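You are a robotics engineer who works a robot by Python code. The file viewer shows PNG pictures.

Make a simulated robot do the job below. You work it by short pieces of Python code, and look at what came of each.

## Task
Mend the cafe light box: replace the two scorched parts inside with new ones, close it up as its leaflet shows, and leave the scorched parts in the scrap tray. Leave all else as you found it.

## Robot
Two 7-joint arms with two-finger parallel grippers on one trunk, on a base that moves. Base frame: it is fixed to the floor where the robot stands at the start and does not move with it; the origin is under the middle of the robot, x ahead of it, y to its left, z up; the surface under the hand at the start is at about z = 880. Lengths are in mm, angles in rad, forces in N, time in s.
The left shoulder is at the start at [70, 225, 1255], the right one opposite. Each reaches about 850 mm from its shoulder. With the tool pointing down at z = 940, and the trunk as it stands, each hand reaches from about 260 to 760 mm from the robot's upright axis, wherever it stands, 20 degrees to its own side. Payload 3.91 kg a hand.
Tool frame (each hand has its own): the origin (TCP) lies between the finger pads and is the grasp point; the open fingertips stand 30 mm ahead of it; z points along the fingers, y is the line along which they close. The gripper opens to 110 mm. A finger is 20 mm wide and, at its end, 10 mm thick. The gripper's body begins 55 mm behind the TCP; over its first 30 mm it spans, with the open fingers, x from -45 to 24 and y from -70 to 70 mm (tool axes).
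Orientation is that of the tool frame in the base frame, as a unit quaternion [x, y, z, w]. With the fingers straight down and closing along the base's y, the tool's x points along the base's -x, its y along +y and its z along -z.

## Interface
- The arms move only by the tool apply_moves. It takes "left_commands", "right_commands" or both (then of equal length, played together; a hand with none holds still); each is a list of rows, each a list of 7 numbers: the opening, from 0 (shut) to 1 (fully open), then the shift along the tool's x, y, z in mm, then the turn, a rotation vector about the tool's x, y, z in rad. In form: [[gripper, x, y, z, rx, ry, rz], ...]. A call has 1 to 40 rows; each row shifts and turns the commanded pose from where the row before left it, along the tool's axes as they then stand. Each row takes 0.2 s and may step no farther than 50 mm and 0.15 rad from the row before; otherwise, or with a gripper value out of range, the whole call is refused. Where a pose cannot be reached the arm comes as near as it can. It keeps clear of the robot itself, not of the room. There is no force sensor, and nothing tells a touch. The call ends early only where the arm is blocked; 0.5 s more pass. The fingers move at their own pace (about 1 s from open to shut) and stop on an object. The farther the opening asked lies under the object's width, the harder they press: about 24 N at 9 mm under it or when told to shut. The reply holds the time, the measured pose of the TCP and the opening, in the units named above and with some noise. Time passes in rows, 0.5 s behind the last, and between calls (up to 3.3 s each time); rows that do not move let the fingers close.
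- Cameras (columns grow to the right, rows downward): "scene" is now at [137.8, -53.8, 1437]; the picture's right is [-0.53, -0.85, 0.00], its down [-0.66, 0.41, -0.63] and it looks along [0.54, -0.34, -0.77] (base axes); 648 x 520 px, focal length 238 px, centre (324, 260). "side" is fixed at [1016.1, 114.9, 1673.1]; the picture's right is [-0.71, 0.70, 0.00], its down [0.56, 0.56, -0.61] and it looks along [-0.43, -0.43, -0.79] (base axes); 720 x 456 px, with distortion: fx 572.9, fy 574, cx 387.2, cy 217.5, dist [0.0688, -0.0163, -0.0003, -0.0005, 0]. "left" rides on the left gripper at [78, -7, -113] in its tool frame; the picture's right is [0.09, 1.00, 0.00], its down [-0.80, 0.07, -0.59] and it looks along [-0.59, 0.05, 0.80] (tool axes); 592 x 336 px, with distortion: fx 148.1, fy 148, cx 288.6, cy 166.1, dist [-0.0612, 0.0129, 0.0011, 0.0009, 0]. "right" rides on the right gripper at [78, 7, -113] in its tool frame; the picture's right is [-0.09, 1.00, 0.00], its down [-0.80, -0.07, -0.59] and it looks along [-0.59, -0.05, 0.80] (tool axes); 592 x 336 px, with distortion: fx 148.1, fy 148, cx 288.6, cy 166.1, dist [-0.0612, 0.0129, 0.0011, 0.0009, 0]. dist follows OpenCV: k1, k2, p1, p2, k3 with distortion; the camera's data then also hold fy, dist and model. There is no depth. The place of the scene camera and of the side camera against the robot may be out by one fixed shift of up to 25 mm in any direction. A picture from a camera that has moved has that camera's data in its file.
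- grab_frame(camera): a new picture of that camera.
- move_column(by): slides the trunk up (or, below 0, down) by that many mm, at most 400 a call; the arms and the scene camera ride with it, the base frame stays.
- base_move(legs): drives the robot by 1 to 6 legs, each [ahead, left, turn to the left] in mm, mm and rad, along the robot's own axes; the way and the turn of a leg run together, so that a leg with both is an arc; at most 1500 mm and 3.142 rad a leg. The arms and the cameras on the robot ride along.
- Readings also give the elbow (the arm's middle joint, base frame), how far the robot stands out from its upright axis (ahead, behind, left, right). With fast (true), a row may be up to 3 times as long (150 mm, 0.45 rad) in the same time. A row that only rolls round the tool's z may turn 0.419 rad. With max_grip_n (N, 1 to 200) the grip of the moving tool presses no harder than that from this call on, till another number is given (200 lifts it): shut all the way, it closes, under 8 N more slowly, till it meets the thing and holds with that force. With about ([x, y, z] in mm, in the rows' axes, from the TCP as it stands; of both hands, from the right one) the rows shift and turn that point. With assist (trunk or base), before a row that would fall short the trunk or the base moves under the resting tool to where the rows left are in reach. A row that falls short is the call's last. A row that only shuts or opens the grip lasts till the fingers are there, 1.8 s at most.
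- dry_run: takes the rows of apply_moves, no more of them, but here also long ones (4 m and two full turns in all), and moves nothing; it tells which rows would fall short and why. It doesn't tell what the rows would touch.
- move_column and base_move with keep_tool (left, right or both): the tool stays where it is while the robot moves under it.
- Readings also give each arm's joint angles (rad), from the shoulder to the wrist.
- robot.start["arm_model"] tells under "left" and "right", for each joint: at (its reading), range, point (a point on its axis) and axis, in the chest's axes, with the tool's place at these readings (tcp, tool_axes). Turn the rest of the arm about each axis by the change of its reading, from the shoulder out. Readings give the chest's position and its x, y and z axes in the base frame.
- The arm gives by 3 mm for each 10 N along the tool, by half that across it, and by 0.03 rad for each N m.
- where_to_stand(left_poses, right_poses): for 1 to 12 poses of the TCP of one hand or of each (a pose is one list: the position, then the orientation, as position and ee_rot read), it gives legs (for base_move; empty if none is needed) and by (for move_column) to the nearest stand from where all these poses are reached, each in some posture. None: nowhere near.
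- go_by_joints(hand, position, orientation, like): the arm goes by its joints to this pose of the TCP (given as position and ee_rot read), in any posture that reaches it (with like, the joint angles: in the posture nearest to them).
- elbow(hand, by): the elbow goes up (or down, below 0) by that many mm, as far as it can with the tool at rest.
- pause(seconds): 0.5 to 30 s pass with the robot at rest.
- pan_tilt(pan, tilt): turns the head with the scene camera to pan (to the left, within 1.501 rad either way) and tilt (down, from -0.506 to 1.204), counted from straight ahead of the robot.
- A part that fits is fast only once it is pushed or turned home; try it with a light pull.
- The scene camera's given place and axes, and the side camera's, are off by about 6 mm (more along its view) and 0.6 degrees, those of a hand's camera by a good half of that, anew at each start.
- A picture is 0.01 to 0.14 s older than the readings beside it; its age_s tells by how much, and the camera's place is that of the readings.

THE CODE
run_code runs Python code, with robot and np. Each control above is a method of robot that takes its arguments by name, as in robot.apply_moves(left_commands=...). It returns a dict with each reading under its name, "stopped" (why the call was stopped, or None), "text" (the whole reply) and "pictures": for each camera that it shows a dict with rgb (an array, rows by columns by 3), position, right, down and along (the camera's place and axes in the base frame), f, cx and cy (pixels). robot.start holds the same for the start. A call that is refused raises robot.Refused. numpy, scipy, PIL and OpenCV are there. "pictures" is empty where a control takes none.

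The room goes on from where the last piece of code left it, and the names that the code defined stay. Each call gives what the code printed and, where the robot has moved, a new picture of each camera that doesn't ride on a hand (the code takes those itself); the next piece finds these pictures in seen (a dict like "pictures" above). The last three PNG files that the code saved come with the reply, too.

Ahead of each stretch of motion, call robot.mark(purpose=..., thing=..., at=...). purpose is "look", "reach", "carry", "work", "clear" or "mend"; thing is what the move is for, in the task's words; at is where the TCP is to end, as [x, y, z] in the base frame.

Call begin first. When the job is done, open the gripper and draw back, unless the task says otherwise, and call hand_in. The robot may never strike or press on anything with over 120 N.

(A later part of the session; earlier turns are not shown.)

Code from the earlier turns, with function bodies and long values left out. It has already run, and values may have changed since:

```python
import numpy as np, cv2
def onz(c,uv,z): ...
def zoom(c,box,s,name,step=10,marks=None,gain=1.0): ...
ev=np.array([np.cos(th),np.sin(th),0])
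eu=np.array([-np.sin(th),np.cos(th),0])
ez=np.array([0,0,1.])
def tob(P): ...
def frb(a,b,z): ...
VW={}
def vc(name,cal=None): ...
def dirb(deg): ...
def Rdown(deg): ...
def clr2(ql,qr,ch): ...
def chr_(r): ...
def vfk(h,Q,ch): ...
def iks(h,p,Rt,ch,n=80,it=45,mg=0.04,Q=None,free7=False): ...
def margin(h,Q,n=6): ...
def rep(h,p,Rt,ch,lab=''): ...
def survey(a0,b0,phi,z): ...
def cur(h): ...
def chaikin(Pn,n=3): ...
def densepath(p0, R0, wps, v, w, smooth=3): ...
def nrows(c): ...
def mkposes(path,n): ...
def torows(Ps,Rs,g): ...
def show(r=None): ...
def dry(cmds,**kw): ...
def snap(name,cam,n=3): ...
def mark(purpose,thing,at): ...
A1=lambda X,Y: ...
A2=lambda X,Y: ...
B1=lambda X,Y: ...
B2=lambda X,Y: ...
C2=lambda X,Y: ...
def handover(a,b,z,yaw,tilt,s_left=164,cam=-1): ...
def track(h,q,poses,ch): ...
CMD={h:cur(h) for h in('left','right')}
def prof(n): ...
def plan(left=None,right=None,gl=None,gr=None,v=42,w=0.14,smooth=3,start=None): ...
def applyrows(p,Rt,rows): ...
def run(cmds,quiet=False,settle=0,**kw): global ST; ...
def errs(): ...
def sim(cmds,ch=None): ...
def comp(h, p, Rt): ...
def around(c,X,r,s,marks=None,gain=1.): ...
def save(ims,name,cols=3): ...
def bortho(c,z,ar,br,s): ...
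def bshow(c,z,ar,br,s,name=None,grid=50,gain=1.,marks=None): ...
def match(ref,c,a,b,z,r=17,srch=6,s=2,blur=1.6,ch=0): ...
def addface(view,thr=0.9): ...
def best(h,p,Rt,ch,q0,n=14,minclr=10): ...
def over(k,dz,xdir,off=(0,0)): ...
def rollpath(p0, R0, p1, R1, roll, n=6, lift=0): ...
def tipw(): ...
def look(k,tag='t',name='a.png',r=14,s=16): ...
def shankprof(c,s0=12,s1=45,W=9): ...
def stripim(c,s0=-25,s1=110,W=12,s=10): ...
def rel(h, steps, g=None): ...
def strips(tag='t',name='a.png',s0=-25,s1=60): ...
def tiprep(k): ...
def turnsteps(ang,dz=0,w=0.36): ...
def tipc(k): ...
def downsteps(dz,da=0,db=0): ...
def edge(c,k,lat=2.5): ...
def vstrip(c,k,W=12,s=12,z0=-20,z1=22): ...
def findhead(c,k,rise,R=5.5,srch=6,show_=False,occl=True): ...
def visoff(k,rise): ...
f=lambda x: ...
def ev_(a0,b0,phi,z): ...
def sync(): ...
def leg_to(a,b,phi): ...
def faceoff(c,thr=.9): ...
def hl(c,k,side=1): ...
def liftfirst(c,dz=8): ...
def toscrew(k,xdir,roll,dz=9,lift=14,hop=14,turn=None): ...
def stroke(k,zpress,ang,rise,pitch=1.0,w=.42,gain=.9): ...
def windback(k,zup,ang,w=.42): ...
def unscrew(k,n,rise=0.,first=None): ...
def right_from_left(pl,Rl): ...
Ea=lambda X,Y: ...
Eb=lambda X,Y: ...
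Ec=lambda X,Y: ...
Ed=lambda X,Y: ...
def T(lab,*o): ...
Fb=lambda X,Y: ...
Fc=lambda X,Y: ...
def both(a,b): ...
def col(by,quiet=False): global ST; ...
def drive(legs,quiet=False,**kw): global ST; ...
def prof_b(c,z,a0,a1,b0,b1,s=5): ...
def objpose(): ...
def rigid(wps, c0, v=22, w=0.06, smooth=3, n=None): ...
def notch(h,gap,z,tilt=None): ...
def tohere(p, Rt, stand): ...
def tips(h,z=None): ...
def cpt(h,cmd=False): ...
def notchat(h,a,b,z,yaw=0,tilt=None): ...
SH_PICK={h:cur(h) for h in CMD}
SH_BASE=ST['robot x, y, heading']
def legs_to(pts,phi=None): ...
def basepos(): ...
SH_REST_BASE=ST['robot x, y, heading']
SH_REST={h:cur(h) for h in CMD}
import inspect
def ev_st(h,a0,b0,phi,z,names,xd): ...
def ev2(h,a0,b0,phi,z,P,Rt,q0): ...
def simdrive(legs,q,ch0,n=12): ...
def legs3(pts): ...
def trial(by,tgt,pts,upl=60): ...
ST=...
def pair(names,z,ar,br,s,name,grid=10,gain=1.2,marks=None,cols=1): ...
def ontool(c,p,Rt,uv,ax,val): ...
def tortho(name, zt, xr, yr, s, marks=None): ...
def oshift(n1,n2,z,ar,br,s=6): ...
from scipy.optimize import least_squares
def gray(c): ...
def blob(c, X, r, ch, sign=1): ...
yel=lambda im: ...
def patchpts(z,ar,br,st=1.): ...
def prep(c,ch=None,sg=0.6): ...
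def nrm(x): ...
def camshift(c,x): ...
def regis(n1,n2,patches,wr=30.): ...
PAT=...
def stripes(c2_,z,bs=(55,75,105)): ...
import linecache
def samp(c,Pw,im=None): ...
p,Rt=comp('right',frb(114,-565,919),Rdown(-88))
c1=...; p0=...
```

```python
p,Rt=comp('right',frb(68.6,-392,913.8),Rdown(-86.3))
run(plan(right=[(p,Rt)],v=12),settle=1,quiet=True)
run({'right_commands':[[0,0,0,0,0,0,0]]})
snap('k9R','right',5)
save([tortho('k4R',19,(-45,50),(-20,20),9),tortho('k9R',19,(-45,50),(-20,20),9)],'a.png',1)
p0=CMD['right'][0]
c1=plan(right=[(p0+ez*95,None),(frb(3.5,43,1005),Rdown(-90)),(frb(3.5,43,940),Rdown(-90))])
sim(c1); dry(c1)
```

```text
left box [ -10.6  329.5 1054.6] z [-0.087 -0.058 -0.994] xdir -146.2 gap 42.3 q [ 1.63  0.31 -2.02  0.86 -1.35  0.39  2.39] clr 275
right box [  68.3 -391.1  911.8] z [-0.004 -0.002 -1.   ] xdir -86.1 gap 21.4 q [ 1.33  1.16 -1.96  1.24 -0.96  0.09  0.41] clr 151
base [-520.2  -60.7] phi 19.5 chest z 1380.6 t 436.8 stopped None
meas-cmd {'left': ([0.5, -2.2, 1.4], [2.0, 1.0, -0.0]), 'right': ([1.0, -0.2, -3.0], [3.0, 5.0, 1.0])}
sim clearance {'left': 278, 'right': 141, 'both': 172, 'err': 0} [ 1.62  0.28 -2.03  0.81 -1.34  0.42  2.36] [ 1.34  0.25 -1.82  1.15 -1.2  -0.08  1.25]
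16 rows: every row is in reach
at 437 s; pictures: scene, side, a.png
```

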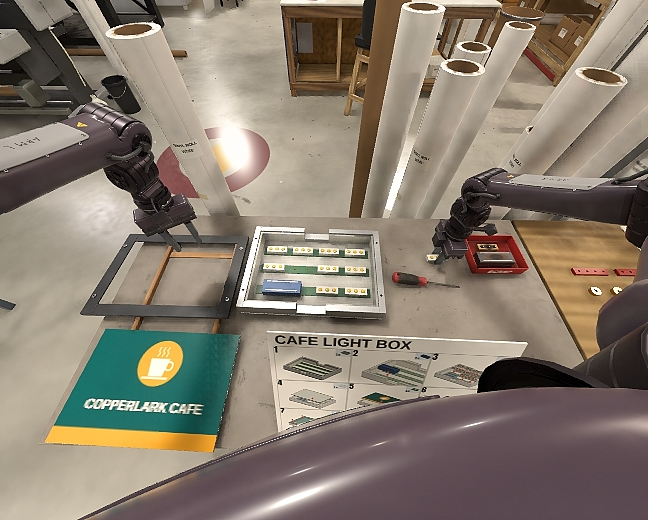

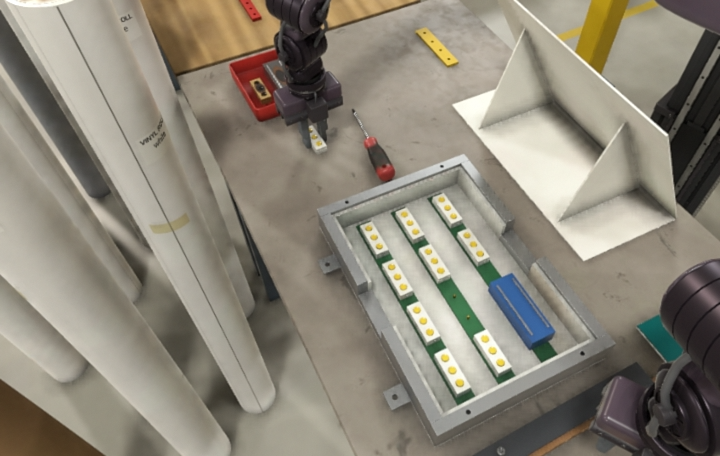

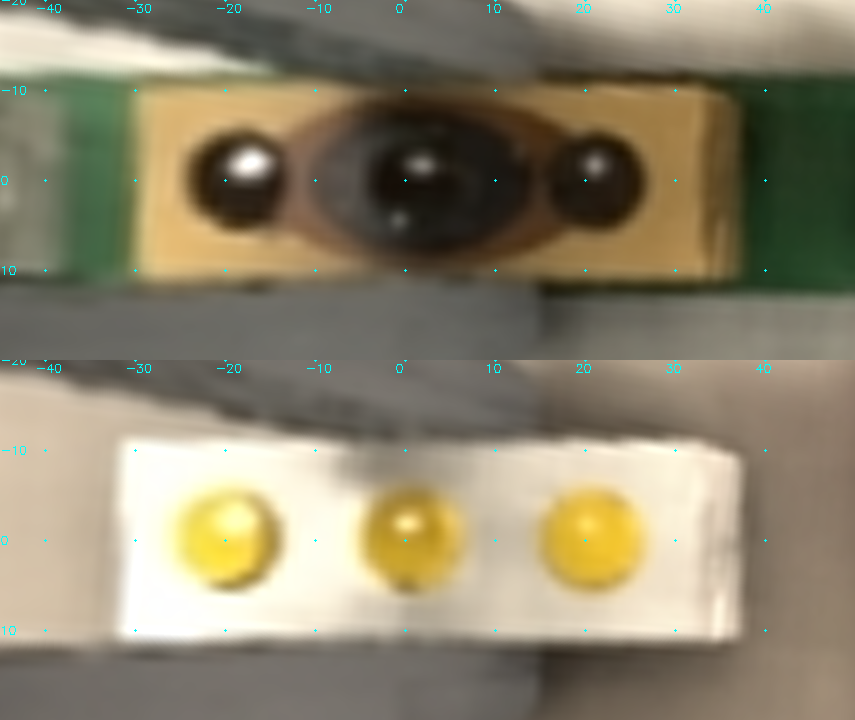

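```python
mark('carry','new LED module',frb(3.5,43.5,923))
run(c1,settle=1)
snap('l0R','right',5); snap('l0D','side',6)
PAT2=[patchpts(905,(-5,13),(-70,-10)),patchpts(905,(60,80),(14,72)),patchpts(905,(60,80),(-60,-10)),patchpts(905,(-78,-58),(-60,-10)),patchpts(905,(60,80),(96,130))]
c2_,x,e=regis('k4R','l0R',PAT2); print(x,e)
pt=tob(cur('right')[0]+x[:3]); print('hand in k4R terms',pt.round(1),'old grip',tob(VW['k4R']['p']).round(1))
z_=pt[2]-17.8
save([bshow(vc('k4R'),905,(-20,30),(-25,105),7,None,grid=10),bshow(c2_,z_,(-20,30),(-25,105),7,None,grid=10)],'a.png',1)
save([bshow(vc('i1D'),905,(-20,30),(-25,105),7,None,grid=10),bshow(vc('l0D'),z_,(-20,30),(-25,105),7,None,grid=10)],'b.png',1)
```

```text
left box [ -10.5  331.1 1054.5] z [-0.086 -0.06  -0.994] xdir -146.3 gap 42.3 q [ 1.65  0.31 -2.01  0.88 -1.36  0.39  2.39] clr 275
right box [  2.9  42.4 940.6] z [-0.002  0.004 -1.   ] xdir -90.1 gap 21.4 q [ 1.39  0.27 -1.86  1.22 -1.18 -0.05  1.3 ] clr 144
base [-520.1  -60.7] phi 19.5 chest z 1375.1 t 441.2 stopped None
meas-cmd {'left': ([0.6, -0.6, 1.3], [-0.0, -0.0, -2.0]), 'right': ([-0.6, -0.6, 0.6], [4.0, 2.0, -1.0])}
[ 0.91  4.18 -1.02 -2.05  0.83 -0.49] 0.659
hand in k4R terms [  2.4  46.6 939.6] old grip [  2.7  44.1 924. ]
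at 441 s; pictures: scene, side, a.png, b.png
```

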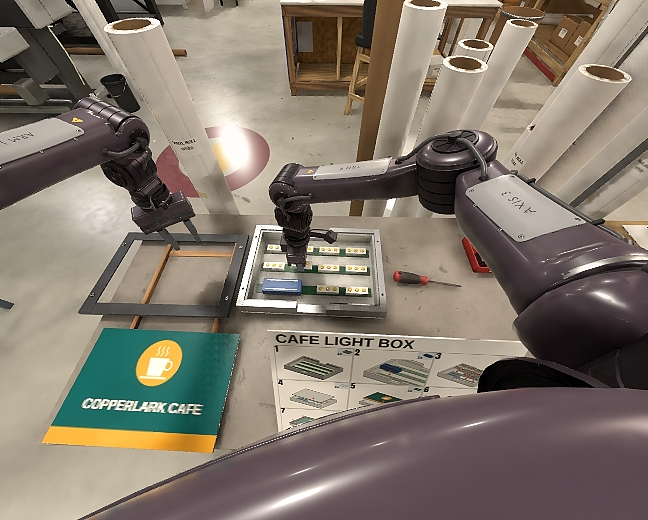

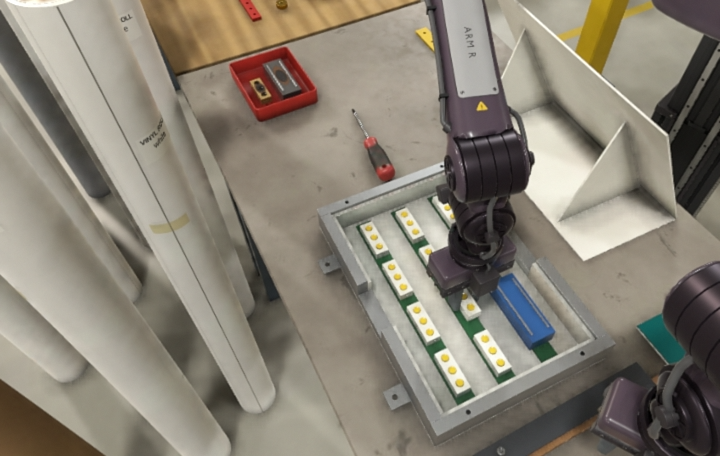

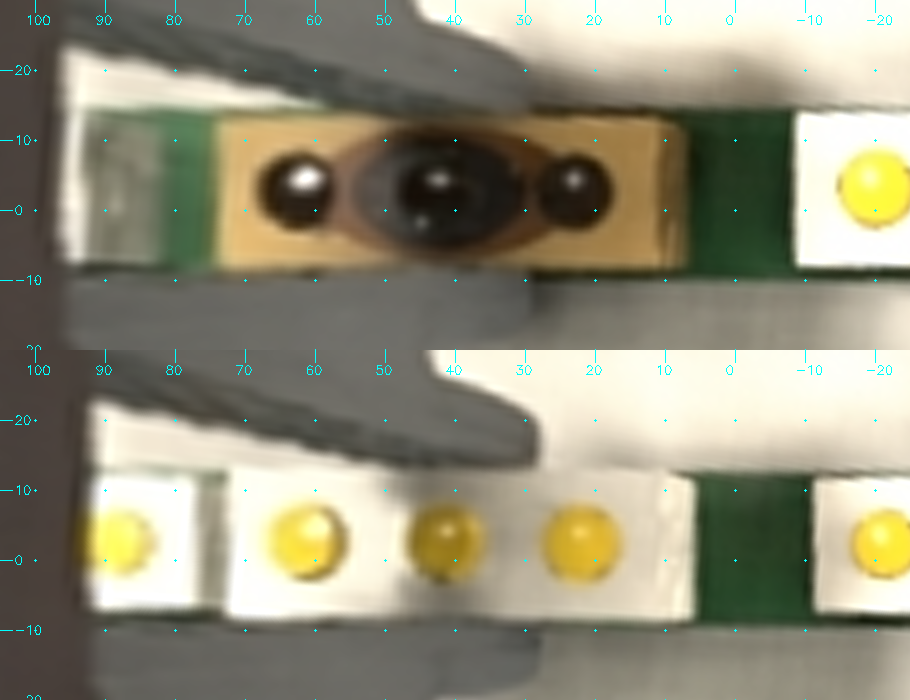

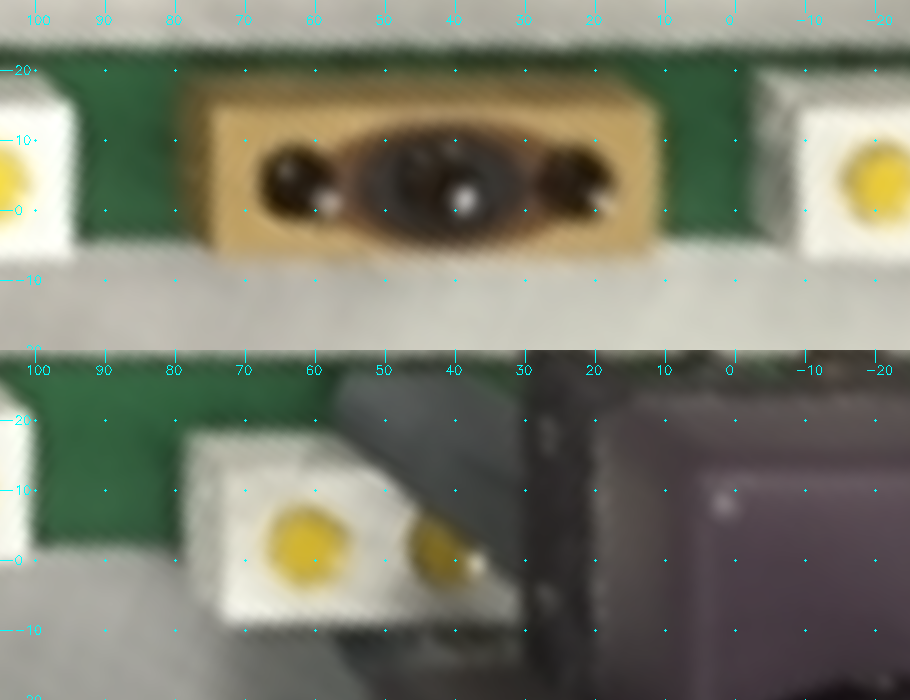

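```python
mark('work','new LED module',frb(3.7,43.7,923))
run(rel('right',[(.4,.7,-4,0),(.4,.6,-4,0),(0,0,-3,0),(0,0,-3,0),(0,0,-2,0),(0,0,-2,0),(0,0,-2,0),(0,0,-2,0),(0,0,0,0)]))
snap('l1R','right',5); snap('l1D','side',6)
cD=vc('l1D')
for P_ in [(4.1,62.9,906),(4.1,107,906),(4.1,126.5,906),(69.9,62.9,906)]:
    print(P_,tob(onz(cD,blob(cD,frb(*P_),5,yel),906)).round(2))
save([bshow(vc('k4R'),905,(-20,30),(-25,105),7,None,grid=10),bshow(vc('l1R'),905,(-20,30),(-25,105),7,None,grid=10)],'a.png',1)
save([bshow(vc('k4D'),905,(-20,30),(-25,105),7,None,grid=10),bshow(vc('l1D'),905,(-20,30),(-25,105),7,None,grid=10)],'b.png',1)
```

```text
left box [ -13.6  331.1 1055.3] z [-0.086 -0.06  -0.994] xdir -146.3 gap 42.3 q [ 1.64  0.31 -2.01  0.87 -1.36  0.4   2.39] clr 274
right box [  3.8  43.4 923. ] z [-0.005  0.004 -1.   ] xdir -90.1 gap 21.4 q [ 1.35  0.24 -1.88  1.14 -1.16 -0.05  1.27] clr 136
base [-520.2  -60.8] phi 19.5 chest z 1375.1 t 443.1 stopped None
meas-cmd {'left': ([-2.4, -0.6, 2.1], [-0.0, -0.0, -2.0]), 'right': ([-0.5, -0.9, 5.0], [4.0, 5.0, -2.0])}
(4.1, 62.9, 906) [  4.19  62.94 906.  ]
(4.1, 107, 906) [  4.19 106.96 906.  ]
(4.1, 126.5, 906) [  4.14 126.6  906.  ]
(69.9, 62.9, 906) [ 69.96  62.96 906.  ]
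at 443 s; pictures: scene, side, a.png, b.png
```

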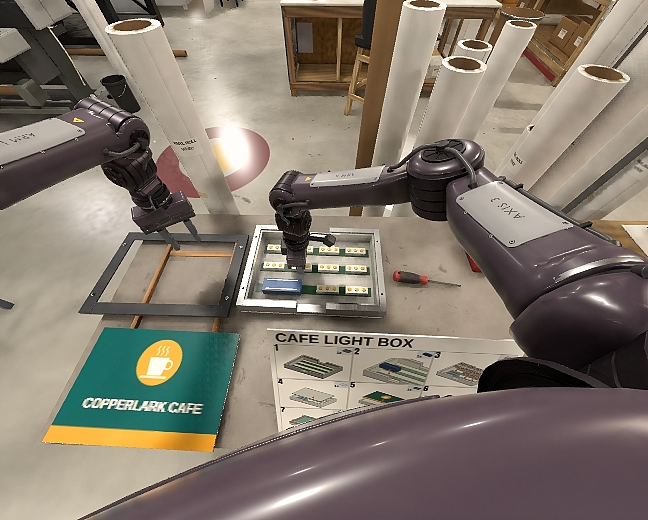

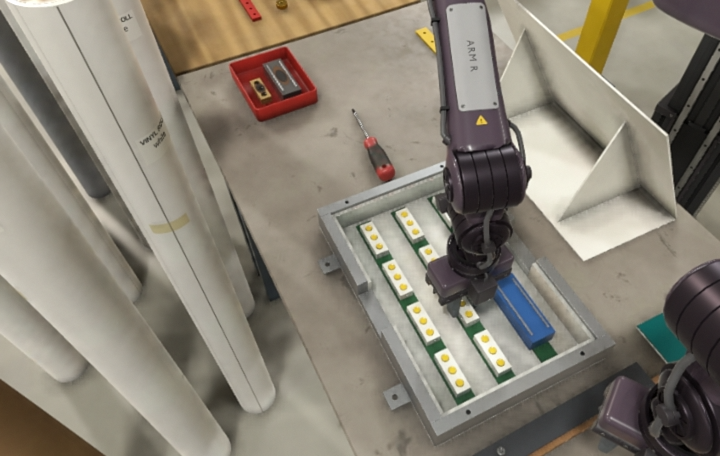

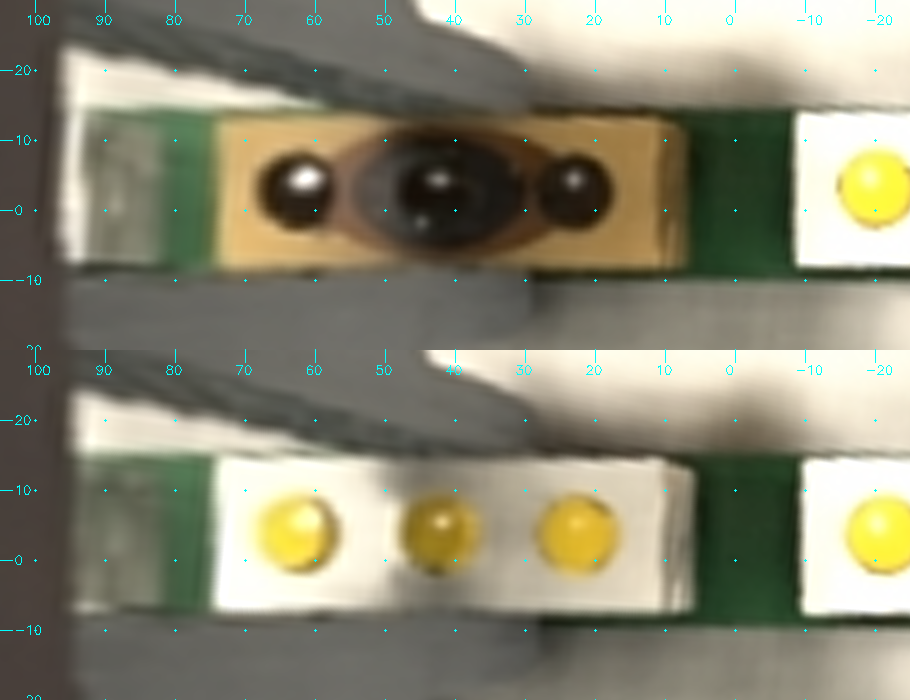

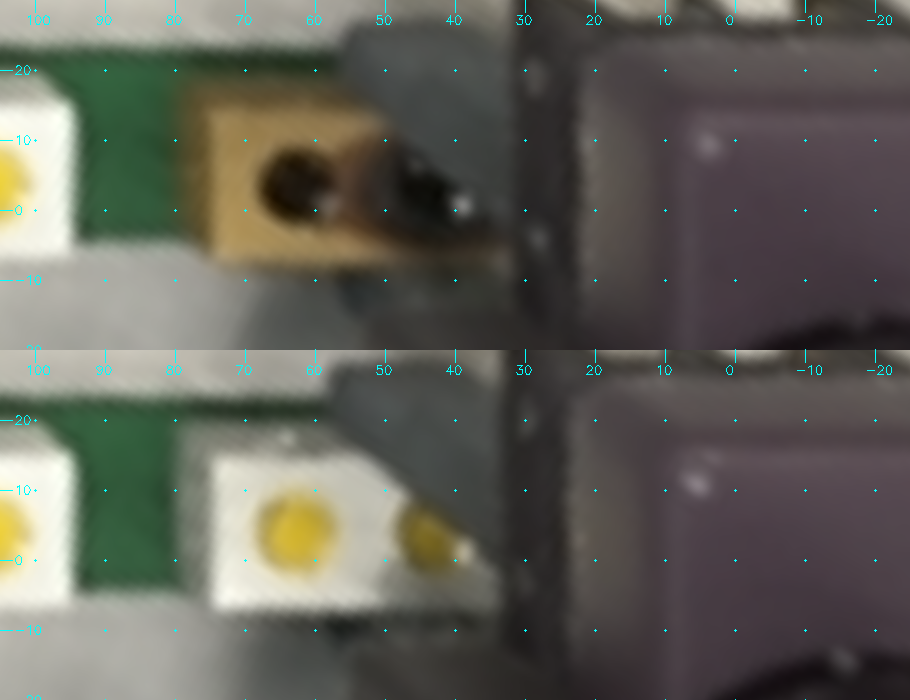

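```python
mark('clear','new LED module',frb(-58,66,1030))
run({'right_commands':[[0,0,0,-4,0,0,0],[0.30,0,0,0,0,0,0]]},quiet=True)
p0=CMD['right'][0]
c1=plan(right=[(p0+ez*55,None),(frb(-58,66,1030),Rdown(-90))],v=38)
for i,r_ in enumerate(c1['right_commands']): r_[0]=0.30 if i<3 else 0.41
run(c1)
snap('l2R','right',4); cD=snap('l2D','side',6)
for P_ in [(4.1,62.9,906),(4.1,43,906),(4.1,23,906),(4.1,107,906),(69.9,62.9,906),(69.9,43,906),(69.9,23,906)]:
    print(P_,tob(onz(cD,blob(cD,frb(*P_),5,yel),906)).round(2))
print('driver',oshift('k3D','l2D',918.5,(-92,-45),(118,156)))
bshow(cD,905,(-160,160),(-220,220),2.2,'a.png',gain=1.2)
print(SH_REST, SH_REST_BASE, SH_PICK, SH_BASE)
for k in ('SH_REST','SH_PICK'):
    for h in ('left','right'):
        p,Rt=globals()[k][h]; print(k,h,tob(p).round(1),tob(p+Rt@[10,0,23.]).round(1))
```

```text
left box [ -10.3  331.5 1054.3] z [-0.086 -0.06  -0.994] xdir -146.3 gap 42.3 q [ 1.64  0.31 -2.02  0.87 -1.35  0.4   2.39] clr 275
right box [ -58.9   65.2 1031.7] z [-0.002  0.004 -1.   ] xdir -90.0 gap 45.1 q [ 1.61  0.27 -1.89  1.55 -1.26  0.04  1.62] clr 124
base [-520.2  -60.7] phi 19.5 chest z 1377.8 t 445.7 stopped None
meas-cmd {'left': ([0.8, -0.2, 1.1], [-0.0, -0.0, -2.0]), 'right': ([-0.9, -0.8, 1.7], [4.0, 2.0, 0.0])}
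(4.1, 62.9, 906) [  4.29  62.89 906.  ]
(4.1, 43, 906) [  4.37  43.21 906.  ]
(4.1, 23, 906) [  4.11  23.17 906.  ]
(4.1, 107, 906) [  4.18 106.98 906.  ]
(69.9, 62.9, 906) [ 69.89  62.92 906.  ]
(69.9, 43, 906) [ 69.93  43.05 906.  ]
(69.9, 23, 906) [ 69.84  23.02 906.  ]
driver (array([-0.04,  0.06], dtype=float32), 0.987)
{'left': (array([550. , 253.9, 915.6]), array([[-0.944,  0.316, -0.09 ],
       [ 0.315,  0.949,  0.029],
       [ 0.095, -0.001, -0.995]])), 'right': (array([295.6, 337.8, 916.1]), array([[ 0.944, -0.316,  0.092],
       [-0.315, -0.949, -0.031],
       [ 0.097,  0.   , -0.995]]))} [-56.1, 421.6, -0.569] {'left': (array([ 746.4, -195.5,  946.7]), array([[-0.944,  0.316, -0.093],
       [ 0.315,  0.949,  0.027],
       [ 0.097, -0.004, -0.995]])), 'right': (array([ 491.7, -110. ,  947.8]), array([[ 0.944, -0.316,  0.092],
       [-0.315, -0.949, -0.033],
       [ 0.098,  0.002, -0.995]]))} [126.4, -23.0, -0.561]
SH_REST left [-195.4  365.2  915.6] [-207.6  365.1  893.7]
SH_REST right [-463.3  364.4  916.1] [-451.1  364.4  894.2]
SH_PICK left [132.9   0.8 946.7] [120.7   0.8 924.8]
SH_PICK right [-135.8    1.5  947.8] [-123.6    1.4  925.9]
at 446 s; pictures: scene, side, a.png
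```

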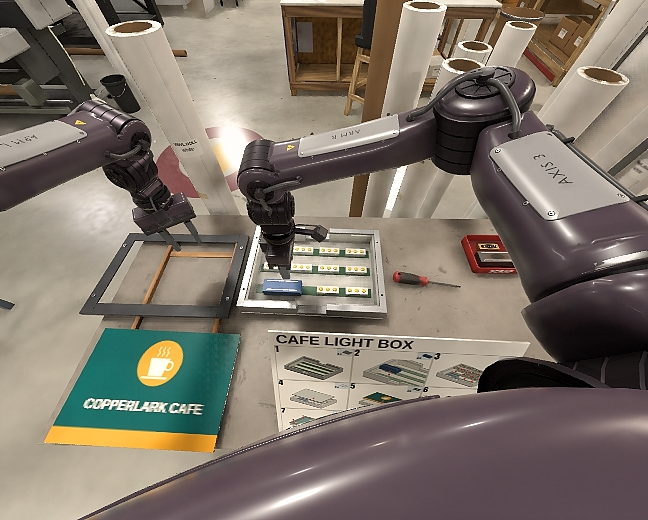

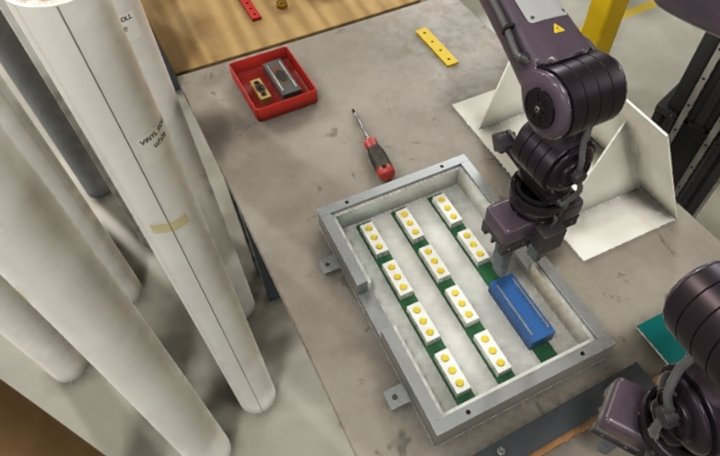

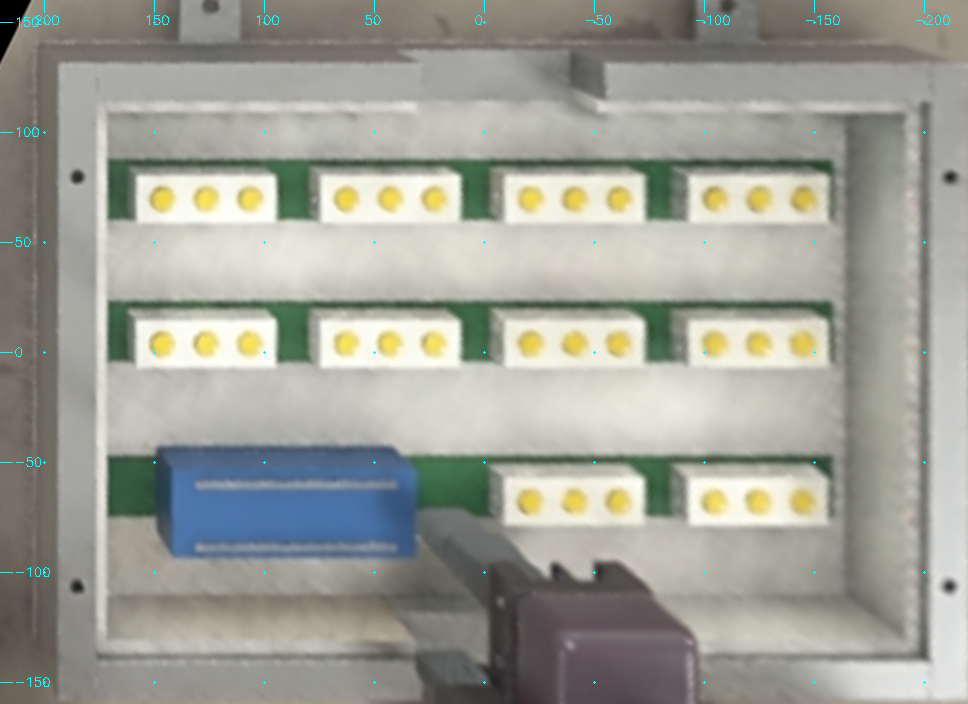

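```python
def objfit(pairs,patches,statics):
    # 3-D shift of an object between two sets of views
    dat=[]
    for n1,n2,st in pairs:
        c1_=vc(n1); c2_=regis(n1,n2,st)[0] if st else vc(n2)
        i1,i2=prep(c1_,0),prep(c2_,0); dat.append((c2_,i2,[nrm(samp(c1_,P_,i1)) for P_ in patches]))
    def f(x): return np.concatenate([nrm(samp(c,P_+x[0]*ev+x[1]*eu+x[2]*ez,im))-r for c,im,rs in dat for P_,r in zip(patches,rs)])
    r=least_squares(f,np.zeros(3),jac='3-point'); return r.x.round(2),round(np.sqrt(np.mean(r.fun**2)),3)
ST_=[patchpts(905,(-5,13),(-70,-10)),patchpts(905,(60,80),(14,72)),patchpts(905,(60,80),(-60,-10)),patchpts(905,(-78,-58),(-60,-10)),patchpts(905,(-5,13),(14,72)),patchpts(932.6,(-146,-128),(34,70))]
DP=[patchpts(918.5,(-58,-50),(55,120)),patchpts(918.5,(-86,-78),(55,120)),patchpts(918.5,(-58,-50),(128,141)),patchpts(918.5,(-86,-78),(128,141))]
print('now vs loose',objfit([('j7R','k3R',ST_),('j7D','k3D',None)],DP,None))
ST2=[patchpts(905,(-5,13),(-70,-10)),patchpts(905,(60,80),(14,140)),patchpts(905,(60,80),(-60,-10)),patchpts(905,(-78,-58),(-60,-10)),patchpts(932.6,(-146,-128),(34,70))]
print('now vs old',objfit([('i1R','l2R',ST2),('i1D','l2D',None)],[patchpts(918.5,(-57,-51),(55,120)),patchpts(918.5,(-85,-79.5),(55,120)),patchpts(918.5,(-57,-51),(128,140)),patchpts(918.5,(-85,-79.5),(128,140))],None))
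```

```text
now vs loose (array([-0.99, -0.23, -0.97]), np.float64(0.253))
now vs old (array([-0.04, -0.07,  0.01]), np.float64(0.271))
at 446 s; pictures: none, as the robot has not moved
```

```python
DP2=[patchpts(918.5,(-57,-51),(55,120)),patchpts(918.5,(-85,-79.5),(55,120)),patchpts(918.5,(-57,-51),(128,140)),patchpts(918.5,(-85,-79.5),(128,140))]
print('loose vs old',objfit([('i2R','j8R',PAT),('i1D','j7D',None)],DP2,None))
print('loose vs old',objfit([('i2R','j8R',PAT[:6]),('i1D','j7D',None)],DP2,None))
DP3=[patchpts(918.5,(-58,-50),(105,120)),patchpts(918.5,(-86,-78),(105,120)),patchpts(918.5,(-58,-50),(128,134)),patchpts(918.5,(-86,-78),(128,134))]
for n in ('j1','j9','k2'):
    print(n,'vs old',objfit([('i3R',n+'R',PAT[:6]),('i3D',n+'D',None)],DP3,None))
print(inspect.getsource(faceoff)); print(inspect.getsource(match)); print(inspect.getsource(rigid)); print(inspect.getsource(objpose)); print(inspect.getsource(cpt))
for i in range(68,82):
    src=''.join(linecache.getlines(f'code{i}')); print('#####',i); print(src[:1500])
```

```text
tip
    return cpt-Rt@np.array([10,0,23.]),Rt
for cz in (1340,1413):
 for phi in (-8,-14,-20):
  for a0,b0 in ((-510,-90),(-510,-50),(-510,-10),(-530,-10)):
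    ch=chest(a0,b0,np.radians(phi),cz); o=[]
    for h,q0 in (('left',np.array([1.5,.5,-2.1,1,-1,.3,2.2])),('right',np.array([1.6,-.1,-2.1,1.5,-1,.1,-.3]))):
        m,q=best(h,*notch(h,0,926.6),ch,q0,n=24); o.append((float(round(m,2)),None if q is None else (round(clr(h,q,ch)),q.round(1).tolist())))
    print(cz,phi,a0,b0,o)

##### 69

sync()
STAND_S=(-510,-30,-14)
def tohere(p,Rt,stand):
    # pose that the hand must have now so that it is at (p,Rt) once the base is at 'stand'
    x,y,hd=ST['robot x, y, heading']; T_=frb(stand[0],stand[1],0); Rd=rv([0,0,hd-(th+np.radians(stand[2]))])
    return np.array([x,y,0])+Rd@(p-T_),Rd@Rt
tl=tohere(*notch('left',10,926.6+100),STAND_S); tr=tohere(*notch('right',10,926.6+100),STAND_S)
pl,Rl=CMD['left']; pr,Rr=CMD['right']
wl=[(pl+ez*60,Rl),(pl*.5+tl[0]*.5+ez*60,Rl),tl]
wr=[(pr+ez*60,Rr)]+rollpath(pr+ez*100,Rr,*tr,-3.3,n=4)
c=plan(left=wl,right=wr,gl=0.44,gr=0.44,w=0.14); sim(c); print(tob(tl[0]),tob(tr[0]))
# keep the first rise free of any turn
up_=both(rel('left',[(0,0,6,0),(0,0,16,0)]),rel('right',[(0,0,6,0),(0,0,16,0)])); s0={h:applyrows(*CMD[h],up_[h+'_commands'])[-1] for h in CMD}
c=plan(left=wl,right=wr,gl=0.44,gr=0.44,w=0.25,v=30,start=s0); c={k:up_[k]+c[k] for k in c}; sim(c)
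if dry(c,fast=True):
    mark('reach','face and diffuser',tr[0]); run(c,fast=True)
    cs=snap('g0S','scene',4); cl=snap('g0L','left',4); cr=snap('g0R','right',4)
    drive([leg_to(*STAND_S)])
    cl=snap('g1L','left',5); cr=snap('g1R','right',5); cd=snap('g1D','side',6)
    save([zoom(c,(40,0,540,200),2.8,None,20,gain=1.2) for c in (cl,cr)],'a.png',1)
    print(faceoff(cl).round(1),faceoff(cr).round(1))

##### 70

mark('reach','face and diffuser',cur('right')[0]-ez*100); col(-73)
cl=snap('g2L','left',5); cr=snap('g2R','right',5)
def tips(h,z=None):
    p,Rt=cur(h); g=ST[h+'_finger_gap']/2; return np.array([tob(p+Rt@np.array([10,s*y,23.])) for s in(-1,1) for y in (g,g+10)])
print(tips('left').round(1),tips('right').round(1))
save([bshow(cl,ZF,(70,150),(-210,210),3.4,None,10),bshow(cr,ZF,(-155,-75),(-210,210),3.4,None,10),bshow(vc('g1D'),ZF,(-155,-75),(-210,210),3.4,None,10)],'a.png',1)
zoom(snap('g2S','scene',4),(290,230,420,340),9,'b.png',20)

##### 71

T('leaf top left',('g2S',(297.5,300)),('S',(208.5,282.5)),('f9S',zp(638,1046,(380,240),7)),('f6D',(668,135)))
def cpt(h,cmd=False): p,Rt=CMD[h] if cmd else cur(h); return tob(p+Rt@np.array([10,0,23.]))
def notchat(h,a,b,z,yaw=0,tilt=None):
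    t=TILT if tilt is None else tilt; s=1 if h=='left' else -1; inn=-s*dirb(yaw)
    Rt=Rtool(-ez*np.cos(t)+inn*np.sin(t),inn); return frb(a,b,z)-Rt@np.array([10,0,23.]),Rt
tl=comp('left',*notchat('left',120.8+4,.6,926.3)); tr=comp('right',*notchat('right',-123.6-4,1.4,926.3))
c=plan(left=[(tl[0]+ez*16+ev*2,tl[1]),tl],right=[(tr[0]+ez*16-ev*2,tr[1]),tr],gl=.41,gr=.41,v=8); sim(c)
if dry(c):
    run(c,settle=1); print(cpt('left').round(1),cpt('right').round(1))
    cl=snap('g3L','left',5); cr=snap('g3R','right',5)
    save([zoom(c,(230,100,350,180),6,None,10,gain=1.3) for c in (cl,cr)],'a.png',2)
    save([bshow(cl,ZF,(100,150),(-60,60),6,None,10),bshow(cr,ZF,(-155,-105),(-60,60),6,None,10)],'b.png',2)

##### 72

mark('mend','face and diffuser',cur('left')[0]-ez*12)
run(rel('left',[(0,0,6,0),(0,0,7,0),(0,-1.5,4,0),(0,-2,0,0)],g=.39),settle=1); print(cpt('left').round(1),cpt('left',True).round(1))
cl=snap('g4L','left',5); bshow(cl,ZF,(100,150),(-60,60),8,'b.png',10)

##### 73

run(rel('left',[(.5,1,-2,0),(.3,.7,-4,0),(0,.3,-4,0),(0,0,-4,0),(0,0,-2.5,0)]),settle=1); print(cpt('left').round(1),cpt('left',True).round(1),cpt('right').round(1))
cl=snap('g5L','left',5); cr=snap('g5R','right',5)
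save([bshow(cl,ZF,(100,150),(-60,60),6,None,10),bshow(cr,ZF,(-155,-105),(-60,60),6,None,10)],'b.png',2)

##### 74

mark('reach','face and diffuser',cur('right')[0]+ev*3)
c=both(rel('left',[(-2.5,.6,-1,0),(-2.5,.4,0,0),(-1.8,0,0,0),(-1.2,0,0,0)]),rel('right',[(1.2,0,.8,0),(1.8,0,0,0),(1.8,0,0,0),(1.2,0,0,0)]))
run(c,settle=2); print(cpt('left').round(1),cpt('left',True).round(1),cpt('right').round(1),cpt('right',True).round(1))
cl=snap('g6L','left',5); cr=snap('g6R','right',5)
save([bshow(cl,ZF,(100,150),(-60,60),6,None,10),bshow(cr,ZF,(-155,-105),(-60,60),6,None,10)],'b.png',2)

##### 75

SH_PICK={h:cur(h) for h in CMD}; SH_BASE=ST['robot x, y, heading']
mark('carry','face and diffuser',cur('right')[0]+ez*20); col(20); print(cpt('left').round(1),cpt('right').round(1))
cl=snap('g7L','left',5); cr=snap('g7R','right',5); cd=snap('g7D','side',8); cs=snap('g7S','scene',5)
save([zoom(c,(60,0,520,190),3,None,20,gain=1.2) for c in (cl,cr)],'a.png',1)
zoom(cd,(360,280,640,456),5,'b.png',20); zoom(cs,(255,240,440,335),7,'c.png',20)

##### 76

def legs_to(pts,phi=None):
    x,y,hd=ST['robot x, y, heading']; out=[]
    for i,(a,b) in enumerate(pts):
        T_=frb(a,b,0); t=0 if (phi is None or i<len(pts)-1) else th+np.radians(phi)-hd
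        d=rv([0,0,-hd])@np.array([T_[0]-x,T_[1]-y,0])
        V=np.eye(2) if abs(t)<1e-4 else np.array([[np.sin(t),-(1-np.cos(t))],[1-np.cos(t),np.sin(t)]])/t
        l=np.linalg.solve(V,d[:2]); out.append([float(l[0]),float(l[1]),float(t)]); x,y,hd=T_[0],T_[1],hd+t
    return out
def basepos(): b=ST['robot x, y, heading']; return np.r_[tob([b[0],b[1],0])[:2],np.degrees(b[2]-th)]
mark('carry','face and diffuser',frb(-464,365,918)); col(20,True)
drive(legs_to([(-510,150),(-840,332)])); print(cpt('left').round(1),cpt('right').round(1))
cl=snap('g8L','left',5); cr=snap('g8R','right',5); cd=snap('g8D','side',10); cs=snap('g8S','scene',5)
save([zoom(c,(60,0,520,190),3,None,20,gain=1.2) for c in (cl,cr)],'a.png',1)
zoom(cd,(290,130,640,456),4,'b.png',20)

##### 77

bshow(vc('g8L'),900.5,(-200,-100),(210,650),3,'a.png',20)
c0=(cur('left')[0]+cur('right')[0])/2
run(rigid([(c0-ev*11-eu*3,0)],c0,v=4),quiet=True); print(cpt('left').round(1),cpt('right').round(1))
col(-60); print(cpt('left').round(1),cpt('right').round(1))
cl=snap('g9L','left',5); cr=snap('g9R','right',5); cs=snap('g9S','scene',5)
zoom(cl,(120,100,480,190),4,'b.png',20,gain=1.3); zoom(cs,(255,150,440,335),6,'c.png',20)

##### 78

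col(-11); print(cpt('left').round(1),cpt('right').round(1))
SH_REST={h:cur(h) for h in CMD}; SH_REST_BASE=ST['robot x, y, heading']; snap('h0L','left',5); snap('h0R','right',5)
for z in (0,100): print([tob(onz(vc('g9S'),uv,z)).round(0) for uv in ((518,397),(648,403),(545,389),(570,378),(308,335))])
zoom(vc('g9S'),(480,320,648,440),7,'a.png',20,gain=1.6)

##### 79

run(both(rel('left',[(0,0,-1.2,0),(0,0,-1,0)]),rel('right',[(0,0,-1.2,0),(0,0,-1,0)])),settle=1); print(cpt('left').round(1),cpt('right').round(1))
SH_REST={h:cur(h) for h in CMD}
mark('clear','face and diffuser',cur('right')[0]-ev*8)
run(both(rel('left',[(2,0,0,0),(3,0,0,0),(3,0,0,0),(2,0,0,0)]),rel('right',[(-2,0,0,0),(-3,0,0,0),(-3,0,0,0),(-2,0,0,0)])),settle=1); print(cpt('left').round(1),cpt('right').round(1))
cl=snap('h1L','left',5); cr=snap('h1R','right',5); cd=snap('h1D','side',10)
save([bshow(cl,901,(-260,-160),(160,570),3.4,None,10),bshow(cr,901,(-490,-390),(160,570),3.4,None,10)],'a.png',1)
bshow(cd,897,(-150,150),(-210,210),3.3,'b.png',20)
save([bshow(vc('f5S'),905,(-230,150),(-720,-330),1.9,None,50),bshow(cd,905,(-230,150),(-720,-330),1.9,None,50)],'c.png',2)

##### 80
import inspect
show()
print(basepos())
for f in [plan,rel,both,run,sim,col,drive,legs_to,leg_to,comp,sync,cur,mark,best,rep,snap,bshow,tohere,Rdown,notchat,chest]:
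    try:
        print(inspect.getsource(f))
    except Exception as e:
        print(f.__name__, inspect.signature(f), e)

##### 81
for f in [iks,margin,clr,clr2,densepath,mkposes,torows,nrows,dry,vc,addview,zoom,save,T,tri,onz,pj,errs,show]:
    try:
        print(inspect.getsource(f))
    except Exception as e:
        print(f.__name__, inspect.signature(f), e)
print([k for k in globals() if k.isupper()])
at 446 s; pictures: none, as the robot has not moved
```

```python
print('loose vs old',objfit([('i2R','j8R',PAT),('i1D','j7D',None)],DP2,None))
print('loose vs old',objfit([('i2R','j8R',PAT[:6]),('i1D','j7D',None)],DP2,None))
for n in ('j1','j9','k2'):
    print(n,'vs old',objfit([('i3R',n+'R',PAT[:6]),('i3D',n+'D',None)],DP3,None))
ptsb=[(-650,220,12),(-832,333,-14.2)]
simdrive(legs3(ptsb),{h:np.array(ST[h+'_joint angles']) for h in CMD},chr_(ST),n=6)
```

```text
loose vs old (array([ 0.3 , -0.31, -0.38]), np.float64(0.408))
loose vs old (array([ 0.28, -0.32, -0.41]), np.float64(0.408))
j1 vs old (array([0.06, 0.92, 0.13]), np.float64(0.255))
j9 vs old (array([-0.01,  1.37,  0.04]), np.float64(0.235))
k2 vs old (array([-0.01,  1.55,  0.12]), np.float64(0.306))
([-549.0, -6.0], 18, {'left': (299, [-37.0, 374.0, 1059.0]), 'right': (107, [-90.0, 109.0, 1035.0])}, 557)
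([-577.0, 50.0], 16, {'left': (329, [-54.0, 416.0, 1059.0]), 'right': (112, [-115.0, 153.0, 1035.0])}, 511)
([-602.0, 106.0], 15, {'left': (364, [-71.0, 458.0, 1059.0]), 'right': (101, [-138.0, 197.0, 1035.0])}, 468)
([-627.0, 163.0], 13, {'left': (402, [-86.0, 501.0, 1059.0]), 'right': (109, [-160.0, 242.0, 1035.0])}, 428)
([-650.0, 220.0], 12, {'left': (442, [-101.0, 545.0, 1059.0]), 'right': (134, [-182.0, 287.0, 1035.0])}, 393)
([-690.0, 236.0], 7, {'left': (410, [-114.0, 509.0, 1059.0]), 'right': (96, [-218.0, 260.0, 1035.0])}, 406)
([-729.0, 255.0], 2, {'left': (375, [-130.0, 474.0, 1059.0]), 'right': (75, [-256.0, 236.0, 1035.0])}, 420)
([-766.0, 278.0], -4, {'left': (334, [-149.0, 442.0, 1059.0]), 'right': (77, [-297.0, 215.0, 1035.0])}, 434)
([-800.0, 304.0], -9, {'left': (295, [-171.0, 411.0, 1059.0]), 'right': (91, [-339.0, 199.0, 1035.0])}, 449)
([-832.0, 333.0], -14, {'left': (259, [-196.0, 382.0, 1059.0]), 'right': (89, [-382.0, 186.0, 1035.0])}, 463)
at 446 s; pictures: none, as the robot has not moved
```

```python
mark('reach','face and diffuser',frb(-471,364.5,985))
drive(legs3(ptsb))
sync()
tl=notchat('left',-207.6+9,365.1,894+80); tr=notchat('right',-451.1-9,364.4,894+80)
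c1=plan(left=[tl],right=[tr],gl=.39,gr=.41)
sim(c1)
if dry(c1):
    run(c1,settle=1)
    ST=robot.pan_tilt(pan=0.55,tilt=1.05)
    cl=snap('m0L','left',5); cr=snap('m0R','right',5)
    save([bshow(cl,901,(-260,-160),(160,570),3,None,10),bshow(vc('h1L'),901,(-260,-160),(160,570),3,None,10),bshow(cr,901,(-490,-390),(160,570),3,None,10),bshow(vc('h1R'),901,(-490,-390),(160,570),3,None,10)],'a.png',1)
    print(cpt('left').round(1),cpt('right').round(1))
```

```text
left box [-190.2  377.9 1056.3] z [-0.105 -0.003 -0.994] xdir 179.9 gap 42.3 q [ 1.64  0.31 -2.02  0.87 -1.35  0.4   2.39] clr 260
right box [-376.3  183.3 1029.6] z [ 0.     0.003 -1.   ] xdir -124.0 gap 45.1 q [ 1.61  0.27 -1.89  1.54 -1.26  0.04  1.62] clr 88
base [-826.5  336.7] phi -14.5 chest z 1377.9 t 449.9 stopped None
meas-cmd {'left': ([-5.2, 0.3, 3.1], [-1.0, -0.0, 0.0]), 'right': ([-3.9, -0.1, -0.4], [3.0, -0.0, -1.0])}
sim clearance {'left': 254, 'right': 86, 'both': 56, 'err': 0} [ 1.5   0.15 -2.1   0.61 -1.26  0.46  2.35] [ 1.74 -0.27 -2.11  1.65 -0.98  0.01  0.09]
19 rows: every row is in reach
left box [-186.2  364.5  993.1] z [-0.105 -0.003 -0.994] xdir 179.7 gap 42.3 q [ 1.52  0.18 -2.14  0.7  -1.21  0.47  2.4 ] clr 254
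right box [-472.7  365.3  997.1] z [ 0.099 -0.    -0.995] xdir -0.1 gap 45.1 q [ 1.67 -0.25 -2.05  1.63 -1.06 -0.04  0.05] clr 278
base [-826.4  336.7] phi -14.5 chest z 1383.3 t 454.1 stopped None
meas-cmd {'left': ([0.1, -0.6, -2.7], [-3.0, 0.0, -4.0]), 'right': ([-0.2, 0.9, 1.3], [0.0, 5.0, -2.0])}
[-198.4  364.7  971.6] [-459.6  364.5  975.4]
at 456 s; pictures: scene, side, a.png
```

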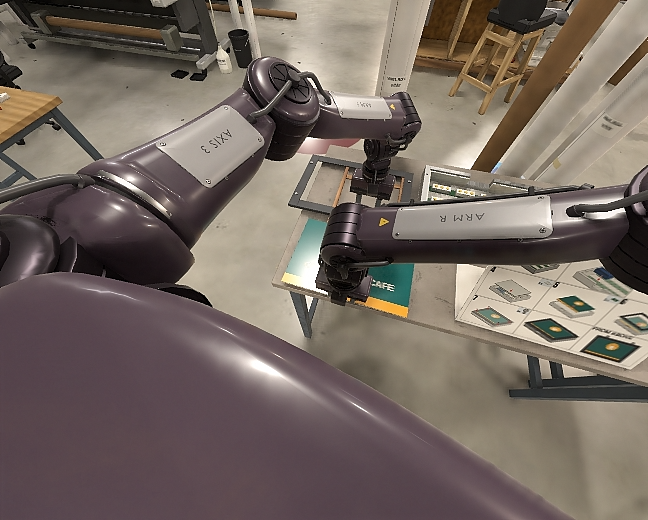

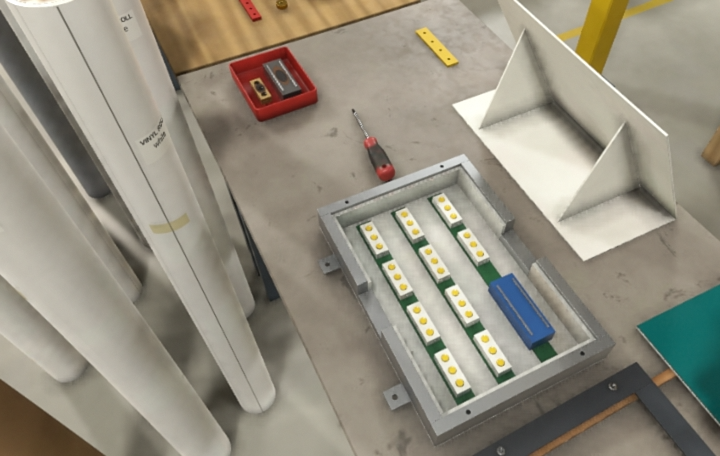

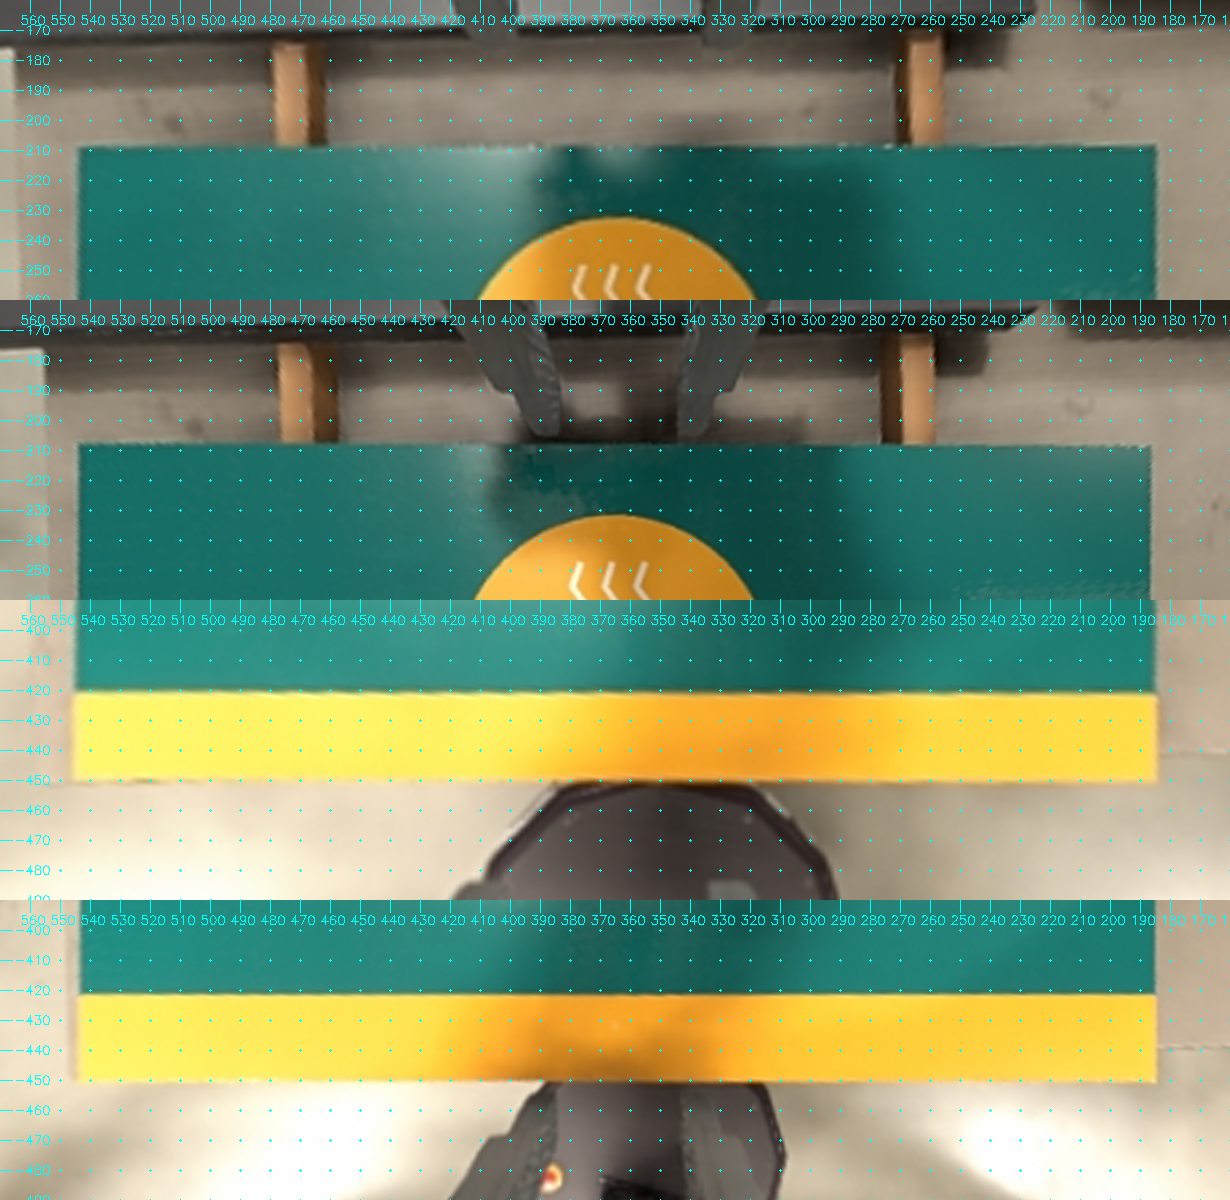

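```python
cd=snap('m0D','side',10); cs=snap('m0S','scene',6)
ims=[]
for n,(a,b) in [('m0L',(-208,544)),('m0L',(-208,185)),('m0R',(-451,544)),('m0R',(-451,185)),('h1L',(-208,544)),('h1L',(-208,185)),('h1R',(-451,544)),('h1R',(-451,185))]:
    ims.append(bshow(vc(n),901,(a-20,a+20),(b-20,b+20),8,None,10))
save(ims,'a.png',4)
zoom(cd,(620,280,720,440),6,'b.png',20)
```

```text
at 456 s; pictures: a.png, b.png
```

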